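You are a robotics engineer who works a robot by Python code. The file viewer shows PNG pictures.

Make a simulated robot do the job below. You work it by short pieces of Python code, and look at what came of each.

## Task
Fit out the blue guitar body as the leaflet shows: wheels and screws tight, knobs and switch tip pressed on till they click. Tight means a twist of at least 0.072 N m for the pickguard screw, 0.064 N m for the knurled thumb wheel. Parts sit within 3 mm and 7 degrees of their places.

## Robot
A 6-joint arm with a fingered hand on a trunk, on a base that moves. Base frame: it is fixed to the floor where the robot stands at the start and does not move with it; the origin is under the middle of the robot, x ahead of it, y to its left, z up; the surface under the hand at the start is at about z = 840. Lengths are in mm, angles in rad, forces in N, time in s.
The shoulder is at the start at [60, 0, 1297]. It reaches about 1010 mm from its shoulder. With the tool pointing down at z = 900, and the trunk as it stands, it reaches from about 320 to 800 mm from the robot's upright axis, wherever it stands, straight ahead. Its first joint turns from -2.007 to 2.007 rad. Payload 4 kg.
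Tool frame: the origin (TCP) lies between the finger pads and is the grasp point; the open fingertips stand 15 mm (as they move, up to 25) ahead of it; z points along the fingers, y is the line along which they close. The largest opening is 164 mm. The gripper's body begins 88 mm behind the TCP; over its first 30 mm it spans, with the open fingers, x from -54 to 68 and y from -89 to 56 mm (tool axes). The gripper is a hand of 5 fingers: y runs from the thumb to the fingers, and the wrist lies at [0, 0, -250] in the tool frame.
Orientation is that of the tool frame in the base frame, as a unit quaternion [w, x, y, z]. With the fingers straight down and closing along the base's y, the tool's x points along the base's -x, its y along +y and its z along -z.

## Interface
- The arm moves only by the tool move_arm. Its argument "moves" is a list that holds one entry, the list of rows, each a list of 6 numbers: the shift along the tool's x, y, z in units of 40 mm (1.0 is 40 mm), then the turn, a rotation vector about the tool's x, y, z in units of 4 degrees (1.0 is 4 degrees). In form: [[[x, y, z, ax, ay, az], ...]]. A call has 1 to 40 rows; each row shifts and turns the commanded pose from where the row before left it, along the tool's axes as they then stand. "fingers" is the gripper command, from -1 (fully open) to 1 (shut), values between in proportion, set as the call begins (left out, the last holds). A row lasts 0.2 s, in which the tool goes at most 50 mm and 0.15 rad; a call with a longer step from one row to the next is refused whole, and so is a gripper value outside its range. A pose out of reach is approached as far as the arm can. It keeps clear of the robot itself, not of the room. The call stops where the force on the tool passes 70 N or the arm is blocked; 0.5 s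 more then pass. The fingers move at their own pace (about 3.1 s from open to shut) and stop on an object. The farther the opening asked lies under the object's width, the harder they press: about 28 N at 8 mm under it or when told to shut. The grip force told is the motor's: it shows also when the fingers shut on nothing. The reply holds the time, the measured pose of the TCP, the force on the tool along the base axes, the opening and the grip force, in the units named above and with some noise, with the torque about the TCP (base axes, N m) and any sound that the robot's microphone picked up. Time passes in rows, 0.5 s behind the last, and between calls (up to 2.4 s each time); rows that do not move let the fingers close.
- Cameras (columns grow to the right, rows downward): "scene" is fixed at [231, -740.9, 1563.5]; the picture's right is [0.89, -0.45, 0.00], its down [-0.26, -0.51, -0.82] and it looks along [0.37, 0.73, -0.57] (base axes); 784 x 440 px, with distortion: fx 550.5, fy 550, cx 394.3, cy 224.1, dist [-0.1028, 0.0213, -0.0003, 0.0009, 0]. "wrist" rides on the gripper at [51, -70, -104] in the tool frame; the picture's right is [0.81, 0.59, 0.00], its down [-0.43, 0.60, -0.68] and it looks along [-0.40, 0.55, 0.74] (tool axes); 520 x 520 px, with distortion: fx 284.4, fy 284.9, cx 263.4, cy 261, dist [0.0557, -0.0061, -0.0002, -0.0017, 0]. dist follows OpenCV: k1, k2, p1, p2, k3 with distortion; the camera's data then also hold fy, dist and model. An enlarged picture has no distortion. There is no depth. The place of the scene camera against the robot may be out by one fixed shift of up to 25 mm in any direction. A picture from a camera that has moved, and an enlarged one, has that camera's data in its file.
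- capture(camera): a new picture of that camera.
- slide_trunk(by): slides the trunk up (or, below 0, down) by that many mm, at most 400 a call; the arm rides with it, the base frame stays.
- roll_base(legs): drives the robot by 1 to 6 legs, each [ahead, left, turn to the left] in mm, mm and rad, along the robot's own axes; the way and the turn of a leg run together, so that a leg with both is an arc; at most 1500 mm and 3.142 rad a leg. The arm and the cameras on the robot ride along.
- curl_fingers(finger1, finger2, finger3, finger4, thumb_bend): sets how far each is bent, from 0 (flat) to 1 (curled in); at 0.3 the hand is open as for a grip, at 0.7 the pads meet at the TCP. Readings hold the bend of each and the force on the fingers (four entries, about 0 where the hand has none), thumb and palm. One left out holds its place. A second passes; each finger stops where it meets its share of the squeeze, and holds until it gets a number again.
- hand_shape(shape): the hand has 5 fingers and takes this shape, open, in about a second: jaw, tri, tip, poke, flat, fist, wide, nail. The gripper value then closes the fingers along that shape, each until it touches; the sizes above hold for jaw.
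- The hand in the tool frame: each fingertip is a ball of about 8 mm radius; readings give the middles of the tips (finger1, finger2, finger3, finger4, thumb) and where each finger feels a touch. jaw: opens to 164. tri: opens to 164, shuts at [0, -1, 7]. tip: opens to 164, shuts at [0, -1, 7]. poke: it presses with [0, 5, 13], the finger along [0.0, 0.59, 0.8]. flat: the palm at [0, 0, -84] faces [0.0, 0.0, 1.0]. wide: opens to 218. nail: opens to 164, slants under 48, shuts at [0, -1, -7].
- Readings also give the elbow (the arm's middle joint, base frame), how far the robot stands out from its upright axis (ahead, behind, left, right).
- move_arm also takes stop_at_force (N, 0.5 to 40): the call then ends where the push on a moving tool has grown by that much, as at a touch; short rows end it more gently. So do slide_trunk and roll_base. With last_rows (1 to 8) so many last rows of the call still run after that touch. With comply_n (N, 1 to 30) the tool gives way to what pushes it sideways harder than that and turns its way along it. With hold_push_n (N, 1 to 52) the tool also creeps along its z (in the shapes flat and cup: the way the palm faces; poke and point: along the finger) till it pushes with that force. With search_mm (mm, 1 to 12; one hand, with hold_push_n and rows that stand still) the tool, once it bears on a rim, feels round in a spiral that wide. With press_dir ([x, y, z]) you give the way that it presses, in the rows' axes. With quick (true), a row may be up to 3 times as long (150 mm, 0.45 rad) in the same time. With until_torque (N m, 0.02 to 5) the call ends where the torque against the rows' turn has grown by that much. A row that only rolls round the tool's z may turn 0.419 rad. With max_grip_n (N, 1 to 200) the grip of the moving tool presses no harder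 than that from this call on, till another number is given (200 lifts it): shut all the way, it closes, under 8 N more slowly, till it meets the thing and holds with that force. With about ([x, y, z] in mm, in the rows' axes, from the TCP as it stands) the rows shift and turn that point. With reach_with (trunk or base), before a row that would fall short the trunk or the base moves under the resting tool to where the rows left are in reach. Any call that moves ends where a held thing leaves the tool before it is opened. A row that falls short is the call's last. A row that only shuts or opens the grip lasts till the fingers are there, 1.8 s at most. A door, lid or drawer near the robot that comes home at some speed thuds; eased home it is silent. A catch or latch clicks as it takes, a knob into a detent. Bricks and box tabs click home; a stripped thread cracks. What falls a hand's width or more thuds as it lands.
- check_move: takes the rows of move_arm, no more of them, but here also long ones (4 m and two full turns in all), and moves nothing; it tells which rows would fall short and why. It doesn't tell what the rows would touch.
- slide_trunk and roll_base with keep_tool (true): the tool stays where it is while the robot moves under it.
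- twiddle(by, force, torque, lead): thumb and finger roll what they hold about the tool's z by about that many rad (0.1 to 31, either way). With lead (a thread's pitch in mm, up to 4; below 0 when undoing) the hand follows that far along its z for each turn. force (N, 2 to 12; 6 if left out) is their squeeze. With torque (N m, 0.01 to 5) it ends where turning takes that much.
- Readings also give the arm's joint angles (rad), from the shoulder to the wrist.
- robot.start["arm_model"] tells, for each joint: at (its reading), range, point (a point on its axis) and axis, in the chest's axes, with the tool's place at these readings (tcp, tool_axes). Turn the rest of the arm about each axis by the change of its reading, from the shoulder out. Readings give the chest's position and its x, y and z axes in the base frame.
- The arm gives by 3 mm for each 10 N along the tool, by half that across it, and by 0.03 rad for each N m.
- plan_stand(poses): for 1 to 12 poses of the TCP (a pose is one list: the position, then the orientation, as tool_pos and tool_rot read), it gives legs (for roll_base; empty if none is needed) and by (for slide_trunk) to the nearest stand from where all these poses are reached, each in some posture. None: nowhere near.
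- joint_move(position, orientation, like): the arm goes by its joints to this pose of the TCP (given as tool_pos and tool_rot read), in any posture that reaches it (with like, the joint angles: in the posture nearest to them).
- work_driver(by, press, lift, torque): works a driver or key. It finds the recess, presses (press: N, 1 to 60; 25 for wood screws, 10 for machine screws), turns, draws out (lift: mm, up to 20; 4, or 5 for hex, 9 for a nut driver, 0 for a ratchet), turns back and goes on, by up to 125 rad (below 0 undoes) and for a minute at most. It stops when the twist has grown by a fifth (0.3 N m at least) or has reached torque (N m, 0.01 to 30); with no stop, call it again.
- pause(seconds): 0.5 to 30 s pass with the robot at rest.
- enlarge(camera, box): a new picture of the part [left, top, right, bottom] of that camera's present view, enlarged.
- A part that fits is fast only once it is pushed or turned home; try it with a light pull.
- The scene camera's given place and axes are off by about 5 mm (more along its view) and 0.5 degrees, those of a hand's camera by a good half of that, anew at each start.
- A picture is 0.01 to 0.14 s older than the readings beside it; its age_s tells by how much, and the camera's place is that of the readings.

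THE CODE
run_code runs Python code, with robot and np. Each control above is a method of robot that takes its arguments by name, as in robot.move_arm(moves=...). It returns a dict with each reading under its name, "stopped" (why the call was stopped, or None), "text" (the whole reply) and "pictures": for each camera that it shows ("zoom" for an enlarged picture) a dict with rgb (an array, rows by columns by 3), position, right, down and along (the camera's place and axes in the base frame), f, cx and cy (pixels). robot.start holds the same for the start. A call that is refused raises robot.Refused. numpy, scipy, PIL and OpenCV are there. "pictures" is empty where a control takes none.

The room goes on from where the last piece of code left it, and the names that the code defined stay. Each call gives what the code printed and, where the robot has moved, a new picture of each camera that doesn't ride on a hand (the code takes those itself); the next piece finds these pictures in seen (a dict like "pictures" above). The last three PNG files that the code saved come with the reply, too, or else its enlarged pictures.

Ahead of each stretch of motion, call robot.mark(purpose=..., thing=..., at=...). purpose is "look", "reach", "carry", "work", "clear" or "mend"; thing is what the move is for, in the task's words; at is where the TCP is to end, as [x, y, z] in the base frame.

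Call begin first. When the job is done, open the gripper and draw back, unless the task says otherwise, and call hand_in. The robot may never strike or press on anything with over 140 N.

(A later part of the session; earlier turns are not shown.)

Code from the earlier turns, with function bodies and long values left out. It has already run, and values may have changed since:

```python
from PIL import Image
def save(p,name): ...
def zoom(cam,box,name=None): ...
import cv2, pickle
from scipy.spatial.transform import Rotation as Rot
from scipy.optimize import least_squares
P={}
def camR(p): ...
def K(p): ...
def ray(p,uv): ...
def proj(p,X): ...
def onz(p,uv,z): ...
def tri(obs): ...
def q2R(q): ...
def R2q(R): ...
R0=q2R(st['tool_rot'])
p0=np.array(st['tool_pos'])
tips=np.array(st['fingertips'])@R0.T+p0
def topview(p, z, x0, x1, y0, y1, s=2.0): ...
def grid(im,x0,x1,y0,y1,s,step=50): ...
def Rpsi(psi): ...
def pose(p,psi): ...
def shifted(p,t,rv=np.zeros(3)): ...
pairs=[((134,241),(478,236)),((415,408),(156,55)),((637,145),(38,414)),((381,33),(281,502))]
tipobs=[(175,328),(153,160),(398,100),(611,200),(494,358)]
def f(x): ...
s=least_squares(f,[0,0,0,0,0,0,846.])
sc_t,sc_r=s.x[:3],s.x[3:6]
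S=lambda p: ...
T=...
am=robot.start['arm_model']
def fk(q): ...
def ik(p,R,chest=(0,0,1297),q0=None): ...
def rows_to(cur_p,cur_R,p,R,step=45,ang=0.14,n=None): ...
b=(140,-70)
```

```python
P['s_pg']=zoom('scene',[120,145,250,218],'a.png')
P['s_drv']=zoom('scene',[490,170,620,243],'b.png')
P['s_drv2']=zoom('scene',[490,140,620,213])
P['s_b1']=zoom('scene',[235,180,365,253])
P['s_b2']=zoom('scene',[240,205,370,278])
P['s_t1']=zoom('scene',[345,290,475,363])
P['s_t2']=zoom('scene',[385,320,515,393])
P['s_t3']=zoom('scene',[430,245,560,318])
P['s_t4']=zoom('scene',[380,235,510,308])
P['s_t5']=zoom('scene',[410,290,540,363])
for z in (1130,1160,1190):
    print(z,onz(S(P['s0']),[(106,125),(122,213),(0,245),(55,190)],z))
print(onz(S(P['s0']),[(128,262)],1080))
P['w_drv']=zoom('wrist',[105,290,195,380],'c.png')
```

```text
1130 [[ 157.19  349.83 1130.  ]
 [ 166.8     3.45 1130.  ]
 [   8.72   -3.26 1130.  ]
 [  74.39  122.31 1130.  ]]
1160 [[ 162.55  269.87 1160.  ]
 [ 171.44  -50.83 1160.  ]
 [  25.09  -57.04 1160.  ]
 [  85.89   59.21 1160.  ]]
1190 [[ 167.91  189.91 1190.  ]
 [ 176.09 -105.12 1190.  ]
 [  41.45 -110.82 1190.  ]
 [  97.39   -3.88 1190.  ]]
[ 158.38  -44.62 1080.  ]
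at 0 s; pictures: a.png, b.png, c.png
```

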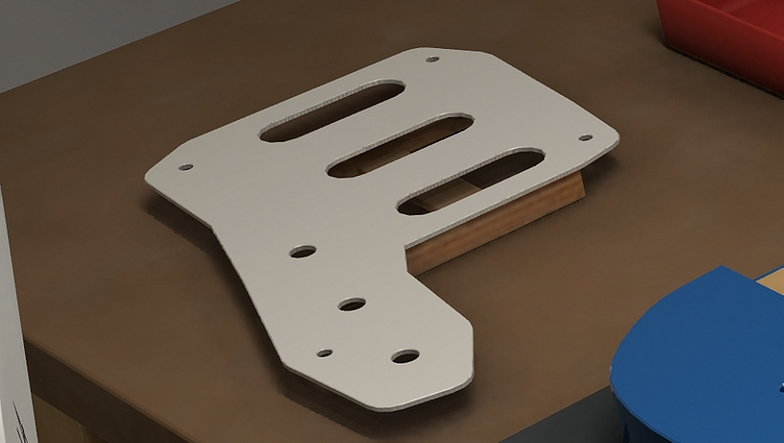

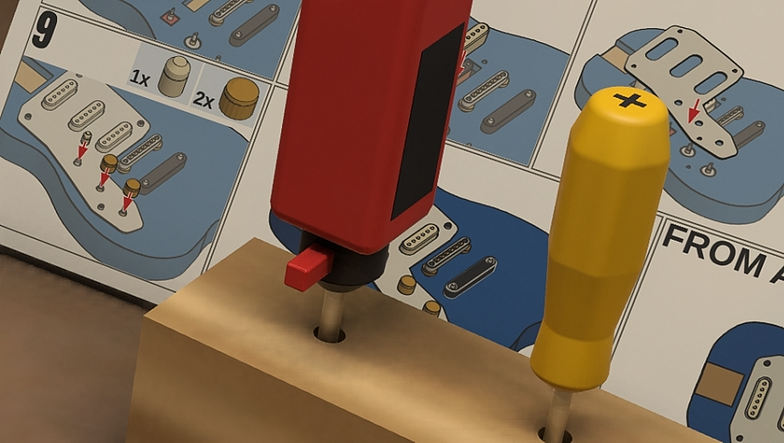

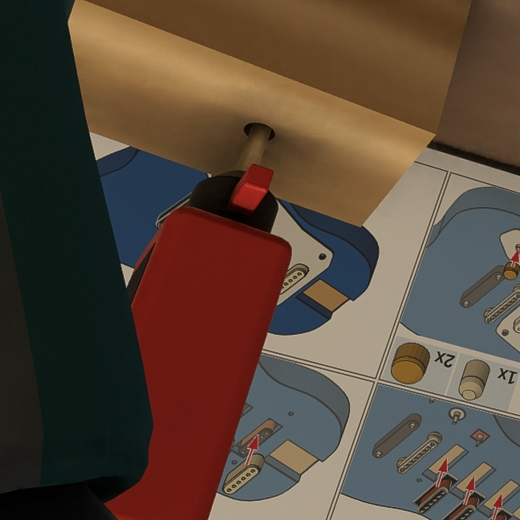

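```python
for b in [(145,-70,-80),(80,-40,-100)]:
  print(b)
  for k,(p,psi) in T.items():
    q,e=ik(p,Rpsi(psi),chest=(b[0],b[1],1297+b[2]))
    rows=rows_to(p0,R0,np.array(p)-b,Rpsi(psi),n=1)
    print('  ',k,q,round(e,2),robot.check_move(moves=[rows])['text'].split('fingertips')[0][:300].replace('\n',' '))
```

```text
(145, -70, -80)
   drv [-0.05  1.01  0.    0.89 -0.    1.24 -1.96] 0.0 every row is in reach 
   drvup [-0.05  0.94  0.    0.76 -0.    1.44 -1.96] 0.0 every row is in reach 
   cov [ 0.12  1.    0.    1.39 -0.    0.76 -2.13] 0.0 every row is in reach 
   wh [ 0.33  0.63  0.    2.25 -0.    0.26 -0.76] 0.0 every row is in reach 
   pg [-1.45  1.28  0.    0.82  0.    1.04 -0.55] 0.0 every row is in reach 
   hole [-0.73  0.37  0.    2.52  0.    0.25 -1.28] 0.0 would fall short: row 1 (row 1: joint 3 at its end (1 is at the shoulder); short by 152.0 mm and 0.14 rad; another posture of the arm reaches the last pose; with reach_with the robot looks for a place from which the rows are in reach) 
   holedrv [-0.73 -0.14  0.    2.51  0.    0.77 -1.28] 0.0 every row is in reach 
   scr [-0.02 -0.08  0.    2.55 -0.    0.67 -1.99] 0.0 every row is in reach 
   pot [-0.62  0.4  -0.    2.49  0.    0.25 -1.39] 0.0 every row is in reach 
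(80, -40, -100)
   drv [-0.01  1.36  0.    0.21 -0.    1.55 -2.  ] 12.8 would fall short: row 1 (row 1: joint 5 at its end (1 is at the shoulder); short by 37.0 mm and 0.035 rad; no clear posture reaches the last pose from here; it does with the base 100.0 mm ahead and 0.0 to the left; it does with the tool turned by [0.227, -0.471, 0.0] rad about the base axes; with re
   drvup [-0.01  1.23  0.    0.21 -0.    1.65 -2.  ] 22.42 would fall short: row 1 (row 1: joint 5 at its end (1 is at the shoulder); short by 90.0 mm and 0.087 rad; no clear posture reaches the last pose from here; it does with the base 100.0 mm ahead and 0.0 to the left; it does with the tool turned by [0.227, -0.471, 0.0] rad about the base axes; with re
   cov [ 0.15  1.14 -0.    1.03 -0.    0.96 -2.16] 0.0 every row is in reach 
   wh [ 0.34  0.67 -0.    2.05 -0.    0.43 -0.78] 0.0 every row is in reach 
   pg [-1.36  1.17 -0.    0.99  0.    0.99 -0.65] 0.0 every row is in reach 
   hole [-0.53  0.35 -0.    2.43  0.    0.36 -1.48] 0.0 every row is in reach 
   holedrv [-0.53 -0.08 -0.    2.39  0.    0.84 -1.48] 0.0 every row is in reach 
   scr [ 0.07  0.04  0.    2.35 -0.    0.75 -2.08] 0.0 every row is in reach 
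   pot [-0.45  0.39  0.    2.38  0.    0.37 -1.56] 0.0 every row is in reach
at 0 s; pictures: scene
```

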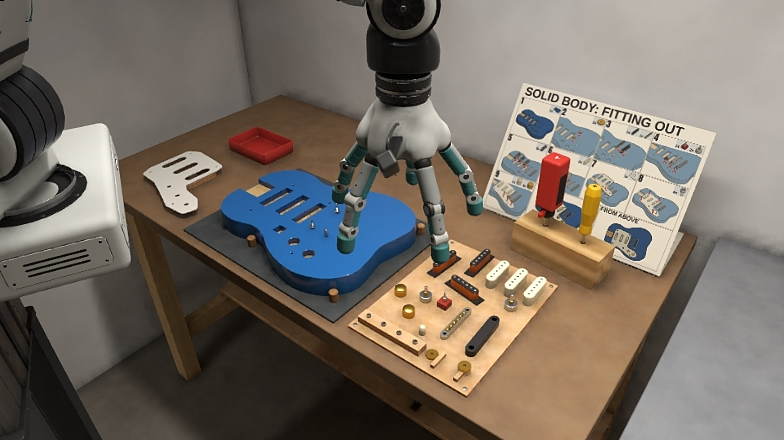

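```python
LOG=[]
last={}
def brief(r,tag=''):
    global last
    last=r;LOG.append((tag,{k:v for k,v in r.items() if k!='pictures'}))
    R=q2R(r['tool_rot']);psi=np.degrees(np.arctan2(-R[0,1],R[1,1]))
    print(tag,'t',r['t'],'pos',r['tool_pos'],'psi %.1f'%psi,'zaxis',np.round(R[:,2],3).tolist(),'F',r['wrist_force'],'T',r['wrist_torque'],'gap',r['finger_gap'],'grip',r['finger_force'],'ff',r['finger forces'],'stopped',r['stopped'])
    std=('t:','tool_pos','tool_rot','wrist_force','wrist_torque','finger_gap','finger_force','shape','bend','finger forces','fingertips','joint angles','elbow','trunk travel','robot x','stands out','chest')
    for l in r['text'].split('\n'):
        if not l.startswith(std): print('    >',l)
    return r
def wpic(key,box=None,name=None):
    if box is None: p=robot.capture(camera='wrist')['pictures']['wrist']
    else: p=zoom('wrist',box)
    p=dict(p);p['tp']=np.array(last['tool_pos']);p['tR']=q2R(last['tool_rot']);P[key]=p
    if name: save(p,name)
    return p
robot.mark(purpose='reach',thing='knurled thumb wheel',at=[598,-243,856])
brief(robot.roll_base(legs=[[70,-15,0]]),'roll')
wpic('w1')
brief(robot.slide_trunk(by=-100),'trunk')
wpic('w2',name='a.png')
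r=brief(robot.hand_shape(shape='nail'),'shape');print(r['text'])
wpic('w2n',name='b.png')
```

```text
roll t 1.6 pos [559.1, -241.7, 1173.5] psi -0.0 zaxis [-0.004, 0.0, -1.0] F [0.8, -0.2, -1.0] T [-0.01, -0.02, -0.02] gap 164.0 grip 0.0 ff [0.0, 0.0, 0.0, 0.1, 0.1, 0.0] stopped None
trunk t 3.4 pos [559.4, -242.5, 1073.5] psi -0.0 zaxis [-0.002, 0.0, -1.0] F [-0.3, 0.3, -0.7] T [0.0, 0.03, 0.02] gap 164.0 grip 0.1 ff [0.0, 0.1, 0.0, 0.0, 0.1, 0.0] stopped None
shape t 4.2 pos [559.5, -242.5, 1073.0] psi -0.0 zaxis [-0.002, 0.0, -1.0] F [-0.1, -0.3, 0.4] T [0.01, -0.02, 0.0] gap 164.0 grip 0.0 ff [0.1, 0.1, 0.0, 0.0, 0.0, 0.0] stopped None
t: 4.2
tool_pos: [559.5, -242.5, 1073.0]
tool_rot: [-0.001, 0.0, 1.0, 0.0]
wrist_force: [-0.1, -0.3, 0.4]
wrist_torque: [0.01, -0.02, 0.0]
finger_gap: 164.0
finger_force: 0.0
shape: nail
bend: [0.0, 0.3, 0.3, 0.0, 0.26]
finger forces: [0.1, 0.1, 0.0, 0.0, 0.0, 0.0]
fingertips: [[112.3, -36.6, -9.6], [53.0, 72.6, 6.5], [-52.5, 73.3, 6.7], [-111.8, -36.1, -9.9], [-0.1, -90.5, 6.7]]
joint angles: [0.49, 0.271, 0.0, 1.916, -0.002, 0.956, -2.059]
elbow: [248.5, -75.1, 1526.6]
trunk travel left (down, up): [-725.0, 265.0]
robot x, y, heading: [69.4, -11.7, 0.006]
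stands out: [614.0, 335.0, 308.0, 327.0]
chest position: [72.2, -14.8, 1197.9]
chest axes: [[1.0, 0.0019, -0.0011], [-0.0019, 1.0, -0.0001], [0.0011, 0.0001, 1.0]]
at 4 s; pictures: scene, a.png, b.png
```

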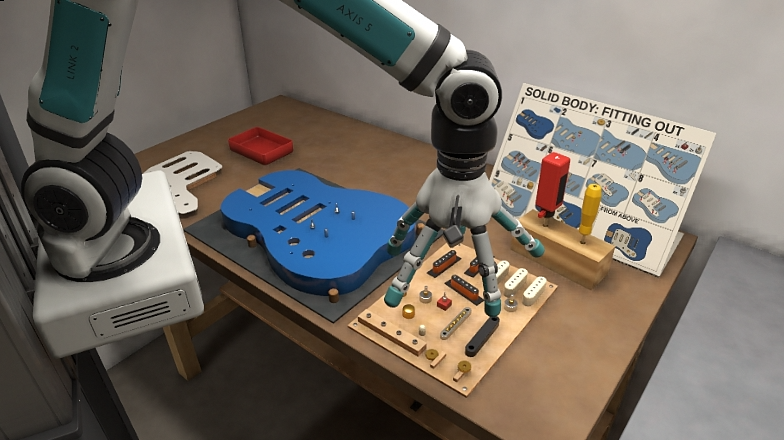

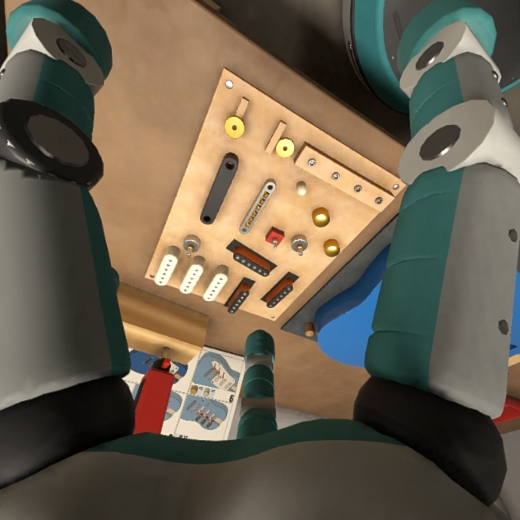

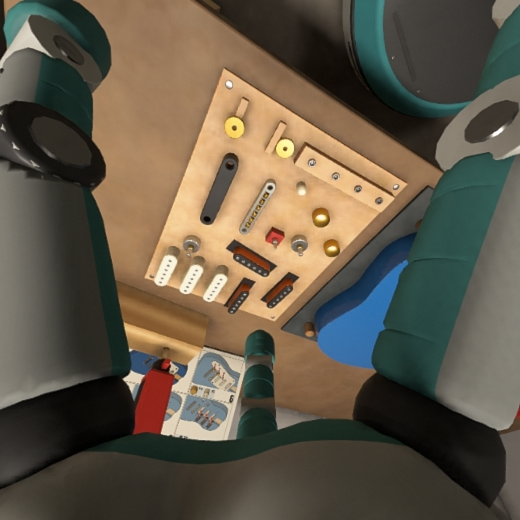

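```python
for i in range(4):
    r=robot.capture(camera='wrist');p=r['pictures']['wrist'];print(r.get('tool_pos'),r.get('tool_rot'),p['position'],p['along']*1000,r.get('t'))
print(r.keys())
wpic('w2_a',[200,60,360,220],'a.png')
wpic('w2_b',[140,165,345,330],'b.png')
P['s_posts']=zoom('scene',[265,185,395,258],'c.png')
```

```text
None None [ 507.7 -312.4 1178.5] [ 394.3  548.3 -737.5] None
None None [ 507.7 -312.4 1178.5] [ 394.3  548.3 -737.5] None
None None [ 507.7 -312.4 1178.5] [ 394.3  548.3 -737.5] None
None None [ 507.7 -312.4 1178.5] [ 394.3  548.3 -737.5] None
dict_keys(['stopped', 'text', 'taken', 'pictures'])
at 4 s; pictures: a.png, b.png, c.png
```

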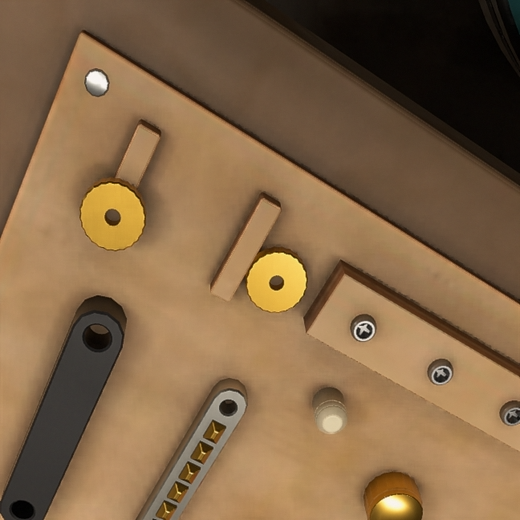

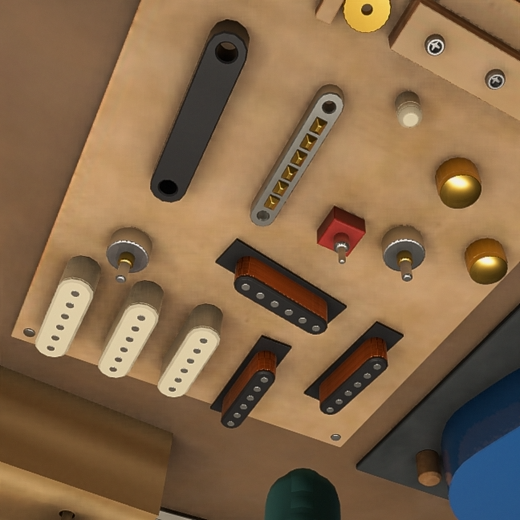

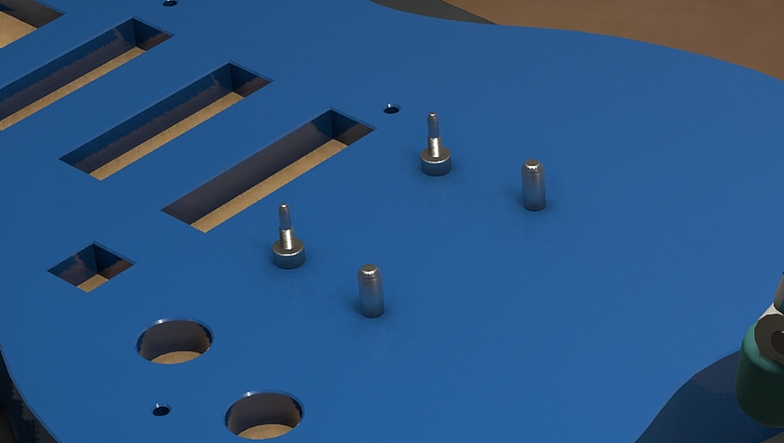

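```python
OBS={}   # (pic,point)->uv
def add(pic,**kw):
    for k,v in kw.items(): OBS[(pic,k)]=np.array(v,float)
add('w_tray',nSE=(156,55),nSW=(478,236),nNE=(38,414),nNW=(281,502),sc1=(446,262),sc2=(404,239),sc3=(360,215),sc4=(314,190),tlN=(166,191),tlF=(132,297),brN=(245,236),brF=(206,320))
add('w_wheels',nSE=(82,28),wh2=(113,216),wh1=(361,310),tlN=(106,389),brN=(309,494),sc4=(485,377))
add('w2_a',nSE=(97,82),wh2=(113,217),wh1=(277,283),sc4=(364,329),sc3=(441,373),tlN=(97,337),brN=(228,407),tlF=(22,509))
add('w2_b',tlF=(168,187),tlN=(226,52),brN=(329,107),brF=(263,216),nNE=(29,332),nNW=(336,437),sc4=(436,46),sc3=(496,80))
add('s_tray',nSW=(134,241),nSE=(415,408),nNE=(637,145),nNW=(381,33),sc1=(168,217),sc2=(206,239),sc3=(246,262),sc4=(286,286),wh2=(414,348),wh1=(330,317),tlN=(431,301),tlF=(490,228),brN=(361,265),brF=(421,204))
add('s_posts',postN=(284,206),postF=(433,115),studN=(369,269),studF=(533,164),h_FR=(391,108),h_NR=(162,410))
add('w_body',studN=(388,349),studF=(301,421),postF=(358,445),h_FR=(376,451))
CAL={'w':np.zeros(6),'s':np.r_[sc_t,sc_r]}
PT={}; PN={}
def corr(key,p=None,cal=None,pn=None):
    p=P[key] if p is None else p; cal=CAL if cal is None else cal
    if key[0]=='s': return shifted(p,cal['s'][:3],cal['s'][3:])
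    Rc=camR(p); n=(PN if pn is None else pn).get(pid(p),np.zeros(6))
    return shifted(p,Rc@cal['w'][:3]+n[:3],Rc@cal['w'][3:]+n[3:])
def pid(p): return tuple(np.round(np.r_[p['position'],p['along']],4))
EXTRA=[]
def ba(verbose=True,spos=0.3,srot=0.001):
    names=sorted({n for (k,n) in OBS if len({pid(P[k2]) for (k2,n2) in OBS if n2==n})>=2})
    ids=sorted({pid(P[k]) for (k,n) in OBS if k[0]=='w'})
    for n in names:
        if n not in PT: PT[n]=tri([(corr(k),uv) for (k,n2),uv in OBS.items() if n2==n])[0]
    pics={}
    for (k,n),uv in OBS.items():
        if n in names: pics.setdefault(k,[]).append((names.index(n),uv))
    pre={k:(camR(P[k]),np.array(P[k]['position'],float),np.array([i for i,_ in v]),ray(P[k],[u for _,u in v]).reshape(-1,3)@camR(P[k]),P[k]['f']) for k,v in pics.items()}
    x0=np.r_[CAL['w'],CAL['s'],np.ravel([PN.get(i,np.zeros(6)) for i in ids]),np.ravel([PT[n] for n in names])]
    def un(x): return {'w':x[:6],'s':x[6:12]},dict(zip(ids,x[12:12+6*len(ids)].reshape(-1,6))),x[12+6*len(ids):].reshape(-1,3)
    kid={k:pid(P[k]) for k in pics}
    def f(x,det=False):
        cal,pn,X=un(x);r=[];D={}
        for k,(Rc,o,ii,dc,ff) in pre.items():
            if k[0]=='s': t,rv=cal['s'][:3],cal['s'][3:]
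            else: n=pn[kid[k]];t,rv=Rc@cal['w'][:3]+n[:3],Rc@cal['w'][3:]+n[3:]
            Xc=(X[ii]-o-t)@(Rot.from_rotvec(rv).as_matrix()@Rc)
            e=(Xc[:,:2]/Xc[:,2:]-dc[:,:2]/dc[:,2:])*ff
            r.append(e.ravel()/1.2);D[k]=(ii,e)
        if det: return D
        r+=[cal['w'][:3]/3,cal['w'][3:]/0.005,cal['s'][:3]/18,cal['s'][3:]/0.009]
        for n in pn.values(): r+=[n[:3]/spos,n[3:]/srot]
        Xd=dict(zip(names,X))
        for g in EXTRA: r.append(np.atleast_1d(g(Xd,cal)))
        return np.concatenate(r)
    s=least_squares(f,x0,loss='soft_l1',f_scale=2,x_scale='jac')
    cal,pn,X=un(s.x);CAL.update(cal);PN.update(pn);PT.update(dict(zip(names,X)))
    cov=np.linalg.inv(s.jac.T@s.jac);sd=np.sqrt(np.diag(cov));sdX=sd[12+6*len(ids):].reshape(-1,3)
    print('wrist',cal['w'][:3],np.degrees(cal['w'][3:]),'sd',sd[:3],np.degrees(sd[3:6]));print('scene',cal['s'][:3],np.degrees(cal['s'][3:]),'cost',s.cost,len(s.fun))
    for k,(ii,e) in f(s.x,True).items():
        for i,ee in zip(ii,e):
            if np.linalg.norm(ee)>3.5: print('  off',k,names[i],ee)
    if verbose:
        for n,xx,ss in zip(names,X,sdX):
            if verbose is True or n in verbose: print(n,xx,'+-',ss)
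EXTRA.append(lambda X,c:((proj(shifted(P['s_hand'],c['s'][:3],c['s'][3:]),tips)-tipobs)/5).ravel())
EXTRA.append(lambda X,c:np.array([X[n][2]-X['nSE'][2] for n in('nSW','nNE','nNW')])/0.2)
EXTRA.append(lambda X,c:np.array([X['tlN'][2]-X['tlF'][2],X['brN'][2]-X['brF'][2],X['sc1'][2]-X['sc4'][2],X['sc2'][2]-X['sc4'][2],X['sc3'][2]-X['sc4'][2],X['studN'][2]-X['studF'][2]])/0.3)
ba()
```

```text
wrist [ 0.87 -0.53  0.85] [ 0.33 -0.24  0.11] sd [1.51 1.73 2.82] [0.22 0.22 0.23]
scene [ -2.4   12.13 -21.14] [0.22 0.19 0.28] cost 12.08195321230379 155
  off w_tray tlN [0.38 3.83]
brF [ 667.52 -136.77  854.32] +- [2.71 3.23 3.8 ]
brN [ 600.58 -169.03  854.33] +- [2.27 2.96 3.79]
h_FR [556.99 258.21 891.14] +- [ 4.42 12.77  9.1 ]
nNE [ 850.07 -150.12  847.42] +- [4.03 3.35 3.77]
nNW [753.53  56.85 847.43] +- [3.67 4.62 3.77]
nSE [ 571.82 -279.84  847.43] +- [2.14 2.62 3.77]
nSW [475.07 -72.84 847.43] +- [2.12 3.57 3.77]
postF [557.04 212.18 914.11] +- [ 4.31 11.82  8.52]
sc1 [499.81 -76.79 862.78] +- [2.14 3.35 3.43]
sc2 [ 514.02 -107.7   862.78] +- [2.13 3.18 3.43]
sc3 [ 528.24 -138.53  862.78] +- [2.05 3.04 3.42]
sc4 [ 542.6  -169.09  862.77] +- [2.07 2.87 3.41]
studF [578.24 171.54 910.58] +- [3.56 7.76 6.02]
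studN [504.64 137.91 910.57] +- [2.92 7.36 6.01]
tlF [ 692.52 -184.03  860.84] +- [2.84 3.04 3.84]
tlN [ 620.42 -221.43  860.83] +- [2.34 2.79 3.83]
wh1 [ 560.16 -196.59  851.37] +- [2.13 2.85 3.75]
wh2 [ 590.09 -248.92  860.15] +- [2.22 2.69 3.79]
at 4 s; pictures: none, as the robot has not moved
```

```python
from scipy.spatial.transform import Slerp
def cur(): return np.array(last['tool_pos'],float),q2R(np.array(last['tool_rot'])/np.linalg.norm(last['tool_rot']))
def getpsi(R): return np.degrees(np.arctan2(-R[0,1],R[1,1]))
def fg(gap): return float(np.clip(1-gap/82.,-1,1))
CMD={'p':None,'R':None}
def path_rows(p0,R0,wps,R1,v=38,w=0.13,rad=35,turn=(0,1),dpsi=None,nmin=1):
    pts=[np.array(p0,float)]+[np.array(a,float) for a in wps];dense=[pts[0]]
    for i in range(1,len(pts)-1):
        a,b,c=pts[i-1],pts[i],pts[i+1];la,lc=np.linalg.norm(b-a),np.linalg.norm(c-b)
        ra=min(rad,la*0.5);rc=min(rad,lc*0.5)
        A=b+(a-b)/max(la,1e-9)*ra;C=b+(c-b)/max(lc,1e-9)*rc
        for t in np.linspace(0,1,12): dense.append((1-t)**2*A+2*t*(1-t)*b+t*t*C)
    dense.append(pts[-1]);dense=np.array(dense)
    s=np.r_[0,np.cumsum(np.linalg.norm(np.diff(dense,axis=0),axis=1)+1e-9)];L=s[-1]
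    if dpsi is None: rv=Rot.from_matrix(R1@R0.T).as_rotvec();rz=0.
    else:
        rz=np.radians(dpsi);rv=Rot.from_matrix(Rot.from_euler('z',-rz).as_matrix()@R1@R0.T).as_rotvec()
    def at(u):
        p=np.array([np.interp(u*L,s,dense[:,j]) for j in range(3)]);k=np.clip((u-turn[0])/(turn[1]-turn[0]),0,1)
        return p,Rot.from_euler('z',rz*k).as_matrix()@Rot.from_rotvec(rv*k).as_matrix()@R0
    ang=np.linalg.norm(rv)+abs(rz)
    uu=np.linspace(0,1,401);mid=(uu[1:]+uu[:-1])/2
    c=np.maximum(L/v,np.where((mid>=turn[0])&(mid<=turn[1]),ang/(turn[1]-turn[0])/w,0))/400+1e-9
    tt=np.r_[0,np.cumsum(c)];Tn=tt[-1]
    ramp=min(2.0,Tn);n=max(nmin,int(np.ceil(Tn+ramp)))
    if Tn<0.35 and nmin==1: n=1
    x=np.linspace(0,1,1001);rr=min(0.5,ramp/(Tn+ramp));vel=np.minimum(1,np.minimum(x,1-x)/rr);pos=np.cumsum(vel);pos/=pos[-1]
    rows=[];pp,RR=np.array(p0,float),R0
    for k in range(1,n+1):
        u=np.interp(np.interp(k/n,x,pos)*Tn,tt,uu) if k<n else 1.0
        p,R=at(u)
        rows.append([float(a) for a in np.r_[RR.T@(p-pp)/40,np.degrees(Rot.from_matrix(RR.T@R).as_rotvec())/4]]);pp,RR=p,R
    return rows
def go(wps,psi=None,R=None,gap=None,v=38,w=0.13,rad=35,turn=(0,1),dpsi=None,still=0,nmin=1,tag='go',frommeas=False,**kw):
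    if CMD['p'] is None or frommeas: CMD['p'],CMD['R']=cur()
    if np.ndim(wps[0])==0: wps=[wps]
    R1=R if R is not None else (Rpsi(psi) if psi is not None else CMD['R'])
    rows=path_rows(CMD['p'],CMD['R'],wps,R1,v,w,rad,turn,dpsi,nmin)+[[0.]*6]*still
    assert len(rows)<=40,len(rows)
    if gap is not None: kw['fingers']=fg(gap)
    r=brief(robot.move_arm(moves=[rows],**kw),tag)
    if r['stopped'] or any(k in kw for k in('hold_push_n','comply_n')): CMD['p']=None
    else:
        CMD['p'],CMD['R']=np.array(wps[-1],float),R1
        print('    err',np.array(r['tool_pos'])-CMD['p'])
    return r
def campose():
    p=robot.capture(camera='wrist')['pictures']['wrist'];return p
robot.mark(purpose='reach',thing='knurled thumb wheel',at=[590,-249,859])
r=go([[590,-249,960],[590,-249,895]],psi=25,gap=38,turn=(0,0.7),nmin=11)
print(r['fingertips'],r['bend'],r['joint angles'])
p=wpic('w3',name='a.png');print(p['tR'].T@(p['position']-p['tp']))
zoom('scene',[400,290,530,380],'b.png')
```

```text
go t 7.5 pos [588.5, -248.7, 898.5] psi 25.2 zaxis [-0.0, 0.002, -1.0] F [-0.5, 0.1, -0.6] T [0.02, -0.03, -0.01] gap 38.4 grip 0.0 ff [0.0, 0.1, 0.1, 0.0, 0.0, 0.0] stopped None
    > joints allow a turn about the tool's z of: [5.411, -0.524]
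    err [-1.5  0.3  3.5]
[[109.8, -36.3, -8.9], [16.0, 21.7, -7.7], [-15.8, 21.5, -7.3], [-113.1, -37.2, -10.8], [0.4, -26.7, -7.2]] [0.0, 0.66, 0.66, 0.0, 0.55] [0.476, 0.653, 0.0, 1.866, 0.003, 0.623, -2.489]
[  51.2   -69.3  -102.76]
at 8 s; pictures: scene, a.png, b.png
```

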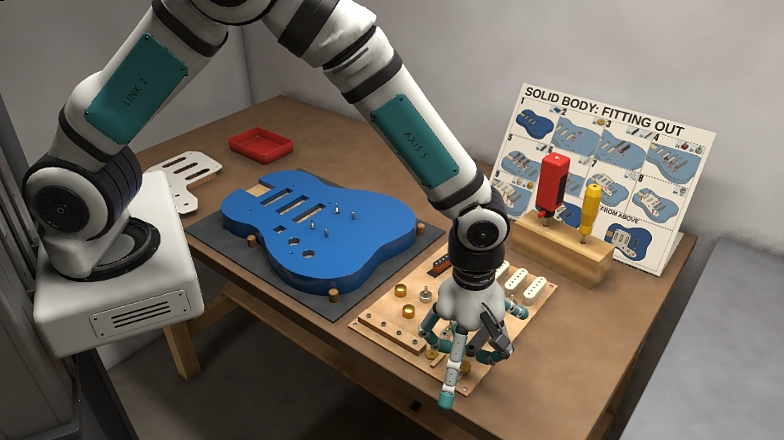

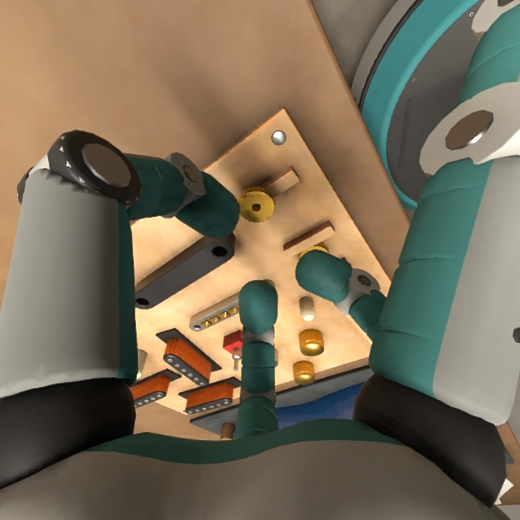

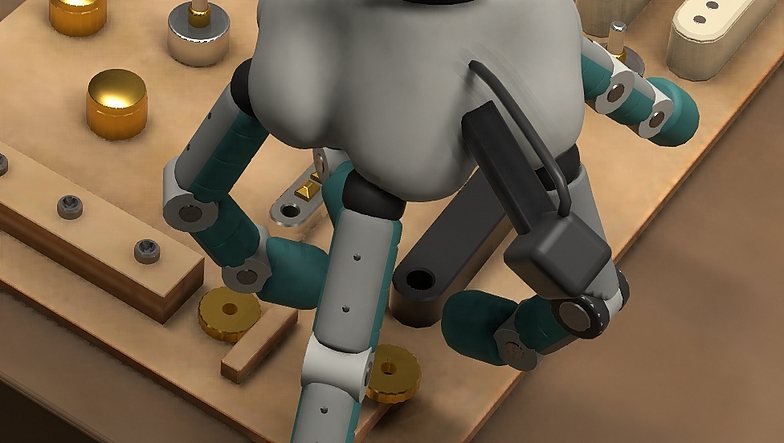

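```python
for k in ('w0','w1','w2','w2n','w3'):
    p=P[k];tp=p.get('tp',p0);tR=p.get('tR',R0)
    print(k,tR.T@(p['position']-tp),Rot.from_matrix(tR.T@camR(p)).as_rotvec()*1000)
wpic('w3_a',[215,120,335,240],'a.png')
wpic('w3_b',[125,215,345,420],'b.png')
P['s3']=zoom('scene',[420,320,550,393],'c.png')
```

```text
w0 [  51.21  -69.1  -105.3 ] [-717.98 -234.48  598.05]
w1 [  50.72  -70.2  -104.7 ] [-719.42 -231.94  596.66]
w2 [  52.01  -69.9  -105.4 ] [-718.   -231.92  596.68]
w2n [  52.01  -69.9  -105.4 ] [-717.92 -231.67  596.77]
w3 [  51.2   -69.3  -102.76] [-717.68 -235.49  599.14]
at 8 s; pictures: a.png, b.png, c.png
```

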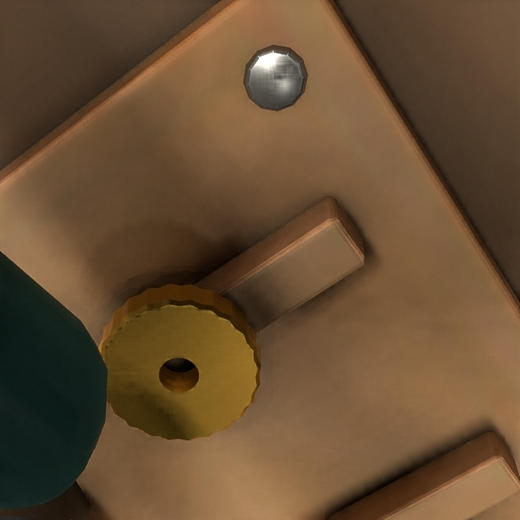

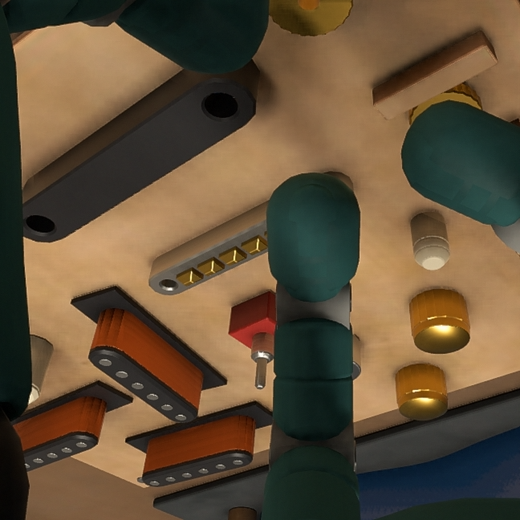

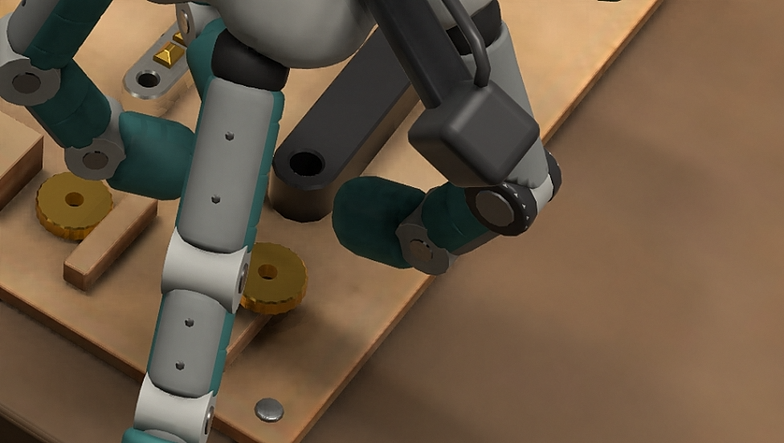

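```python
add('w3_a',nSE=(276,77),wh2=(179,375))
add('w3_b',tlN=(219,105),tlF=(40,224),brF=(169,286),swT=(261,386),tipT=(433,256))
add('w2_b',swT=(342,261),tipT=(409,116),pot1T=(407,277),pot2T=(120,278))
add('w2_a',tipT=(331,424))
add('s3',wh2=(268,271),wh1=(75,199),tlN=(307,163),brN=(148,79),nSE=(269,410))
del OBS[('s_tray','wh1')],OBS[('s_tray','wh2')]
add('s_tray',swT=(363,160),tipT=(305,247),pot1T=(314,144),pot2T=(536,167))
ba()
d=PT['nNE']-PT['nSE'];print('tray angle',np.degrees(np.arctan2(d[1],d[0])))
def tv(p,z,c,half,s,th=25.):
    # top view about centre c; up = direction th (v), left = th+90 (u)
    hv,hu=(half,half) if np.isscalar(half) else half
    W=int(2*hu*s);H=int(2*hv*s);ev=np.array([np.cos(np.radians(th)),np.sin(np.radians(th))]);eu=np.array([-ev[1],ev[0]])
    a,b=np.meshgrid(np.arange(W),np.arange(H))
    XY=np.array(c[:2])+np.outer(hv-b.ravel()/s,ev)+np.outer(hu-a.ravel()/s,eu)
    X=np.c_[XY,np.full(W*H,z)]
    Xc=(X-p['position'])@camR(p);x=Xc[:,0]/Xc[:,2];y=Xc[:,1]/Xc[:,2]
    if 'dist' in p and np.any(p['dist']):
        k1,k2,p1,p2,k3=p['dist'];r2=x*x+y*y;g=1+k1*r2+k2*r2*r2
        x,y=x*g+2*p1*x*y+p2*(r2+2*x*x),y*g+p1*(r2+2*y*y)+2*p2*x*y
    mu=(x*p['f']+p['cx']).astype(np.float32).reshape(H,W);mv=(y*p.get('fy',p['f'])+p['cy']).astype(np.float32).reshape(H,W)
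    im=cv2.remap(np.asarray(p['rgb']),mu,mv,cv2.INTER_CUBIC)
    back=lambda uv:np.r_[np.array(c[:2])+(hv-uv[1]/s)*ev+(hu-uv[0]/s)*eu,z]
    return im,back
im,back=tv(corr('w2n'),847,[662,-110],(170,130),3);Image.fromarray(im).save('a.png')
```

```text
wrist [ 1.77 -0.6   2.79] [ 0.17 -0.22  0.08] sd [1.26 1.42 2.14] [0.15 0.2  0.21]
scene [ -2.19  11.38 -21.9 ] [0.32 0.18 0.33] cost 20.134884712315156 199
  off w_tray tlN [0.38 3.97]
brF [ 668.62 -133.7   852.57] +- [1.44 1.96 2.17]
brN [ 601.47 -166.26  852.54] +- [1.26 1.85 2.16]
h_FR [557.56 262.32 889.88] +- [ 4.03 11.53  8.16]
nNE [ 853.33 -146.24  844.22] +- [2.23 2.06 2.18]
nNW [756.2   62.36 844.22] +- [2.5  2.57 2.18]
nSE [ 573.07 -277.2   844.22] +- [1.2  1.76 2.17]
nSW [475.9  -69.02 844.23] +- [1.5  2.32 2.18]
postF [557.51 215.72 913.09] +- [ 3.92 10.72  7.64]
pot1T [618.57 -68.65 876.74] +- [2.83 5.16 5.84]
pot2T [ 744.66 -161.11  878.03] +- [3.08 2.84 4.23]
sc1 [500.52 -73.66 860.63] +- [1.5  2.23 2.22]
sc2 [ 514.8  -104.69  860.63] +- [1.45 2.12 2.22]
sc3 [ 528.98 -135.62  860.64] +- [1.29 1.98 2.22]
sc4 [ 543.43 -166.27  860.63] +- [1.27 1.85 2.21]
studF [578.88 175.14 909.37] +- [3.05 6.58 5.1 ]
studN [505.04 141.23 909.36] +- [2.48 6.26 5.09]
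swT [640.58 -99.44 877.26] +- [1.48 2.19 2.23]
tipT [ 571.39 -141.47  859.07] +- [1.29 1.95 2.18]
tlF [ 694.84 -180.46  857.17] +- [1.41 1.84 2.14]
tlN [ 622.26 -218.32  857.17] +- [1.23 1.8  2.13]
wh1 [ 561.29 -193.67  848.57] +- [1.25 1.84 2.19]
wh2 [ 591.49 -246.12  856.99] +- [1.19 1.78 2.09]
tray angle 25.045799203231656
at 8 s; pictures: a.png
```

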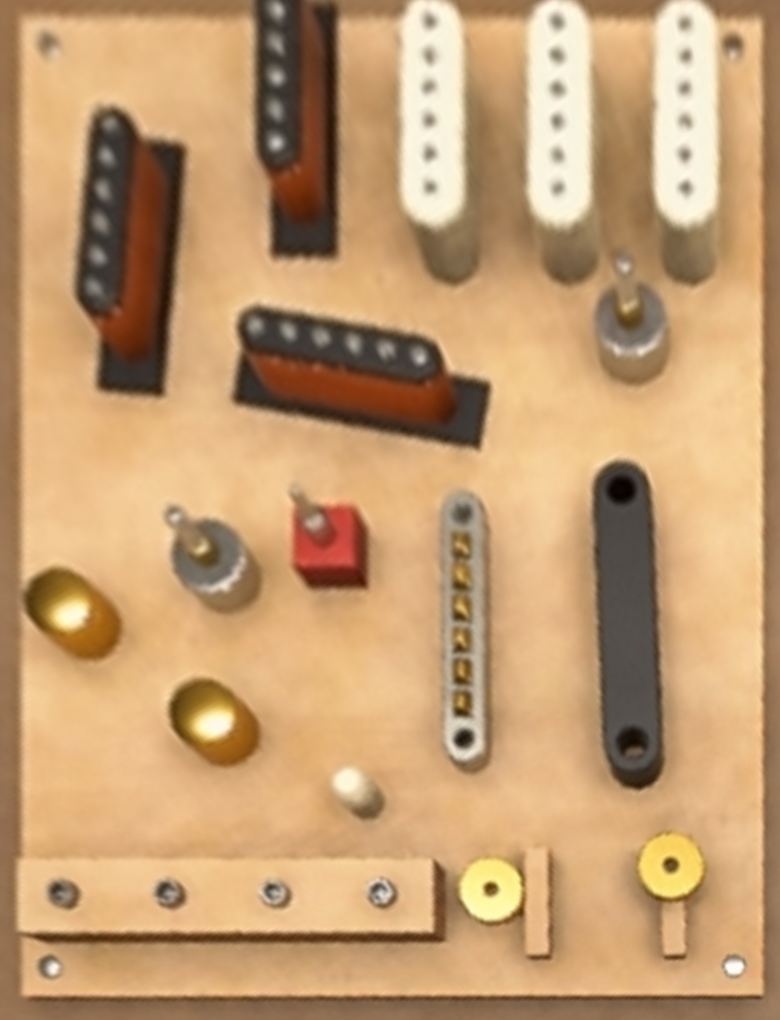

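```python
C_t=np.array([51.3,-69.7,-105.2]);C_R=Rot.from_rotvec(np.array([-718.2,-233.1,597.5])/1000).as_matrix()
def toolpose(p):
    R=camR(p)@C_R.T;return np.array(p['position'])-R@C_t,R
def draw_circle3(im,p,c,r,n=None,col=(255,0,0)):
    c=np.array(c,float)
    if n is None: n=c-p['position']
    n=np.array(n,float)/np.linalg.norm(n);a=np.cross(n,[0.3,0.5,0.1]);a/=np.linalg.norm(a);b=np.cross(n,a)
    t=np.linspace(0,2*np.pi,60);uv=proj(p,c+r*(np.outer(np.cos(t),a)+np.outer(np.sin(t),b)))
    cv2.polylines(im,[np.round(uv*16).astype(np.int32)],True,col,1,cv2.LINE_AA,4)
def bright(im,g=0.6): return np.ascontiguousarray((255*(np.asarray(im)/255.)**g).astype(np.uint8))
p=wpic('w3_c',[165,165,375,375]);tp,tR=toolpose(p);print(tp,getpsi(tR),tR[:,2])
im=bright(p['rgb'])
for t_ in last['fingertips']:
    draw_circle3(im,corr('w3_c'),tp+tR@t_,8);draw_circle3(im,p,tp+tR@t_,8,col=(255,255,0))
Image.fromarray(cv2.resize(im,None,fx=1.8,fy=1.8,interpolation=cv2.INTER_CUBIC)).save('a.png')
p=P['s3'];im=bright(p['rgb'])
for t_ in last['fingertips']: draw_circle3(im,corr('s3'),tp+tR@t_,8)
Image.fromarray(im).save('b.png')
```

```text
[ 588.79 -248.34  896.07] 25.046725291799024 [ 0.  0. -1.]
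at 8 s; pictures: a.png, b.png
```

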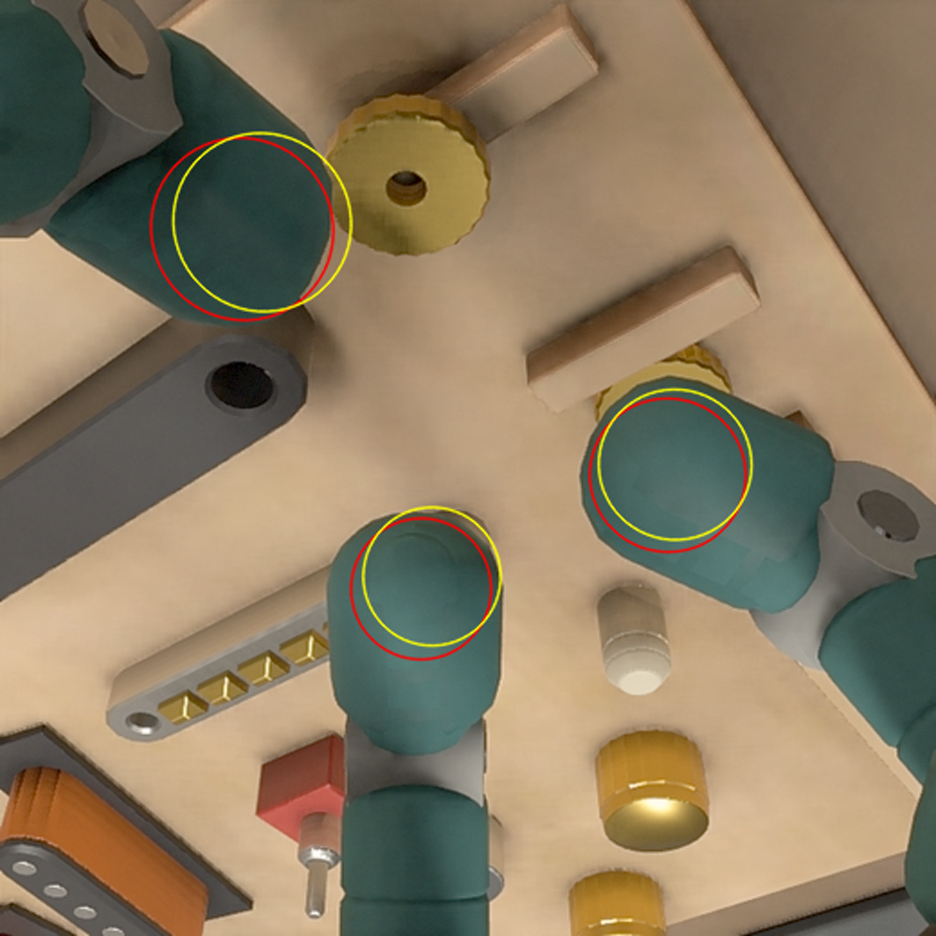

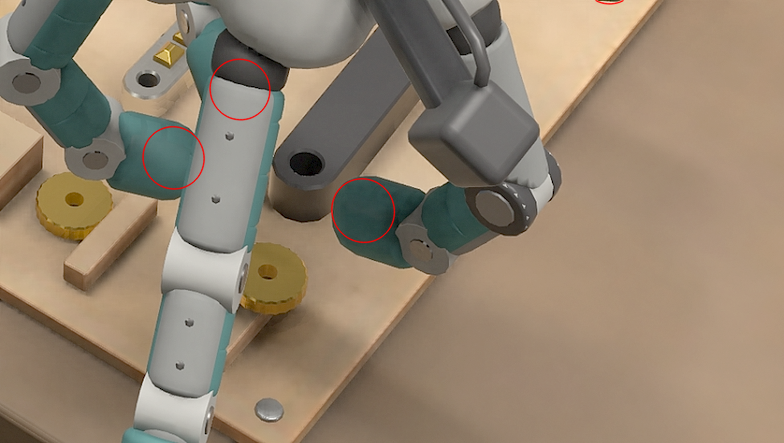

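```python
def sync(pr=True):
    tp,tR=toolpose(campose());CMD['p'],CMD['R']=tp,tR
    if pr: print('at',tp,'psi %.2f'%getpsi(tR),'z',np.round(tR[:,2],4).tolist())
    return tp,tR
def hold(n=3,tag='hold',**kw):
    if 'gap' in kw: kw['fingers']=fg(kw.pop('gap'))
    return brief(robot.move_arm(moves=[[[0.]*6]*n],**kw),tag)
sync()
robot.mark(purpose='reach',thing='knurled thumb wheel',at=[591.5,-246.1,848])
go([[591.5,-246.1,875],[591.5,-246.1,848.3]],psi=25,gap=34,v=10,stop_at_force=4)
sync();print(last['fingertips'])
p=wpic('w4_a',[195,185,335,325],'a.png')
```

```text
at [ 588.79 -248.34  896.07] psi 25.05 z [0.0012, 0.0018, -1.0]
go t 10.0 pos [592.4, -246.1, 849.4] psi 25.2 zaxis [-0.0, 0.002, -1.0] F [0.1, -0.8, 0.5] T [-0.03, 0.01, 0.0] gap 33.8 grip 0.0 ff [0.1, 0.0, 0.0, 0.0, 0.1, 0.0] stopped None
    > joints allow a turn about the tool's z of: [5.411, -0.524]
    err [0.9 0.  1.1]
at [ 592.23 -244.91  847.99] psi 25.19 z [-0.0002, 0.0046, -1.0]
[[111.2, -36.0, -10.8], [15.3, 20.8, -6.1], [-15.8, 21.2, -7.4], [-110.5, -35.7, -7.8], [0.0, -25.0, -7.0]]
at 10 s; pictures: scene, a.png
```

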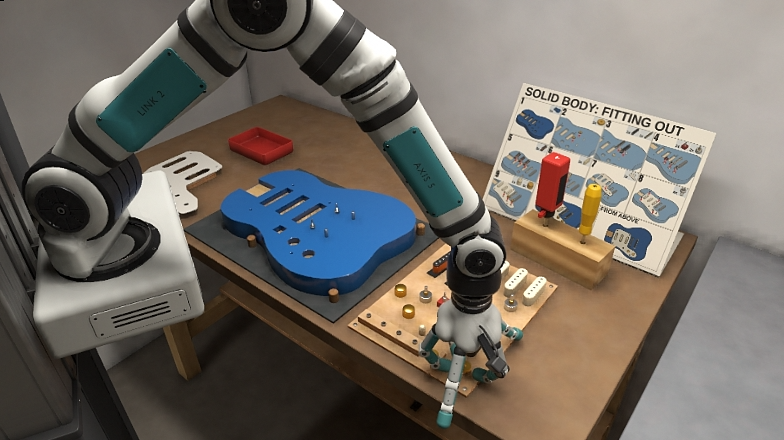

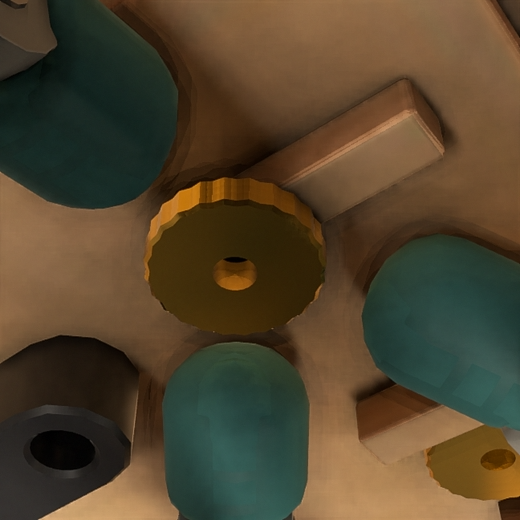

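```python
add('w4_a',wh2=(235.5,273),tlN=(63,450),wh1=(498,459))
ba(verbose=['wh1','wh2','nSE','tlN'],spos=0.5,srot=0.002)
def tcam(key):
    # camera of a wrist picture in the tool frame (free of reading noise)
    p=dict(P[key]);Rr=C_R@Rot.from_rotvec(CAL['w'][3:]).as_matrix()
    p['position']=C_t+C_R@CAL['w'][:3];p['right'],p['down'],p['along']=Rr.T
    return p
def truepose(key):
    c=corr(key);t=tcam(key);R=camR(c)@camR(t).T;return c['position']-R@t['position'],R
tp,tR=truepose('w4_a');print(tp,getpsi(tR),tR[:,2],'wheel in tool',tR.T@(PT['wh2']-tp))
```

```text
wrist [ 1.63 -0.92  2.46] [ 0.09 -0.21 -0.01] sd [1.3  1.47 2.31] [0.17 0.21 0.21]
scene [ -2.45  10.56 -22.01] [0.33 0.11 0.37] cost 20.280877733047006 211
  off w_tray tlN [0.48 3.88]
nSE [ 573.52 -277.33  844.29] +- [1.3  1.96 2.19]
tlN [ 622.52 -218.37  857.41] +- [1.32 1.98 2.09]
wh1 [ 561.6  -193.84  849.  ] +- [1.29 1.95 2.02]
wh2 [ 592.01 -246.14  856.87] +- [1.29 1.96 2.09]
[ 591.9  -245.09  848.  ] 25.20215643086732 [-0.  0. -1.] wheel in tool [ 0.33 -0.96 -8.87]
at 10 s; pictures: none, as the robot has not moved
```

```python
robot.mark(purpose='reach',thing='knurled thumb wheel',at=[591.5,-246.1,848])
CMD['p'],CMD['R']=np.array([591.9,-245.5,848.3]),Rpsi(25.15)
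r=hold(1,gap=0,max_grip_n=8);print(r['fingertips'],r['bend'])
print(r['text'][-600:])
p=wpic('w5_a',[195,185,335,325],'a.png')
```

```text
hold t 11.5 pos [592.5, -246.2, 849.6] psi 25.2 zaxis [-0.0, 0.002, -1.0] F [0.1, -0.4, 0.0] T [-0.02, -0.09, 0.0] gap 17.2 grip 5.6 ff [0.1, 3.9, 2.4, 0.6, 5.2, 0.0] stopped None
    > mean force: [-0.06, -0.02, 0.14]
    > touch: [-, [8.7, 8.0, -6.8], [-6.6, 7.1, -8.1], [-104.2, -32.2, 3.7], [1.1, -11.6, -7.8]]
    > joints allow a turn about the tool's z of: [5.411, -0.524]
[[103.3, -33.4, -3.1], [9.7, 14.2, -6.9], [-10.1, 11.8, -8.1], [-104.1, -33.6, -3.4], [-0.3, -15.5, -7.7]] [0.14, 0.71, 0.72, 0.13, 0.6]
[103.3, -33.4, -3.1], [9.7, 14.2, -6.9], [-10.1, 11.8, -8.1], [-104.1, -33.6, -3.4], [-0.3, -15.5, -7.7]]
touch: [-, [8.7, 8.0, -6.8], [-6.6, 7.1, -8.1], [-104.2, -32.2, 3.7], [1.1, -11.6, -7.8]]
joint angles: [0.468, 0.761, 0.0, 1.836, 0.005, 0.543, -2.482]
elbow: [373.1, -134.3, 1425.7]
joints allow a turn about the tool's z of: [5.411, -0.524]
trunk travel left (down, up): [-725.0, 265.0]
robot x, y, heading: [69.4, -11.7, 0.006]
stands out: [641.0, 335.0, 308.0, 347.0]
chest position: [72.4, -16.2, 1198.0]
chest axes: [[1.0, 0.0019, -0.0016], [-0.0019, 1.0, 0.0001], [0.0016, -0.0001, 1.0]]
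at 11 s; pictures: scene, a.png
```

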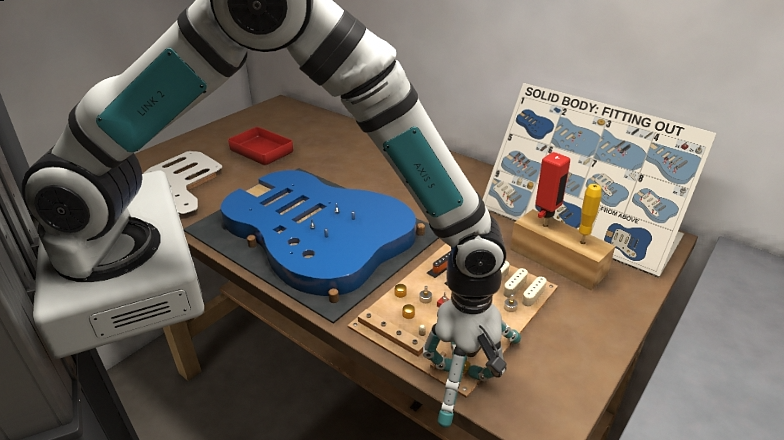

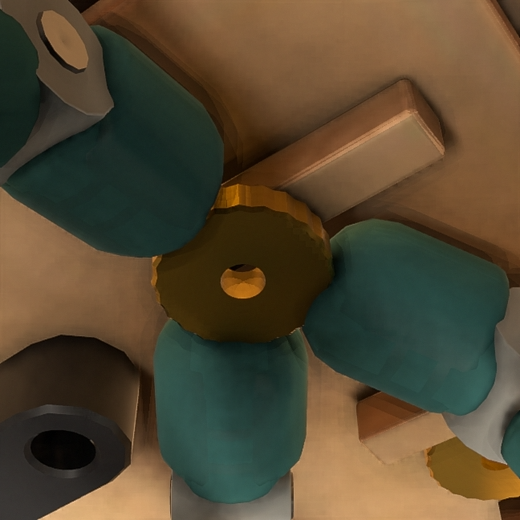

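```python
robot.mark(purpose='carry',thing='knurled thumb wheel',at=[557.5,215.7,893])
rows=[[0,0,-0.1,0,0,0],[0,0,-0.2,0,0,0],[0,0,-0.3,0,0,0]]
st_=CMD['p']+[0,0,24]
rows+=path_rows(st_,CMD['R'],[[591.9,-245.5,965],[557.5,215.7,975]],Rpsi(-65),v=40,rad=60,turn=(0.1,0.95))[0:]
print(len(rows))
r=brief(robot.move_arm(moves=[rows]),'carry');CMD['p'],CMD['R']=np.array([557.5,215.7,975.]),Rpsi(-65)
print(r['fingertips'],r['bend'])
p=wpic('w6',name='a.png');print(toolpose(p)[0],getpsi(toolpose(p)[1]))
wpic('w6_a',[195,185,335,325],'b.png')
```

```text
20
carry t 16.7 pos [557.5, 216.9, 975.7] psi -65.1 zaxis [0.001, -0.003, -1.0] F [-0.9, -0.9, 0.0] T [0.01, 0.03, -0.01] gap 16.9 grip 5.9 ff [0.1, 5.2, 1.0, 0.0, 6.0, 0.0] stopped None
    > touch: [-, [7.6, 8.1, -6.7], [-6.6, 7.2, -6.4], -, [1.6, -11.0, -8.4]]
    > joints allow a turn about the tool's z of: [2.967, -2.967]
[[94.4, -32.1, 2.6], [9.7, 14.2, -6.9], [-10.6, 13.7, -7.4], [-99.4, -32.2, 0.7], [-0.7, -16.0, -7.8]] [0.21, 0.71, 0.72, 0.17, 0.6]
[555.91 215.08 975.16] -65.23618150172032
at 17 s; pictures: scene, a.png, b.png
```

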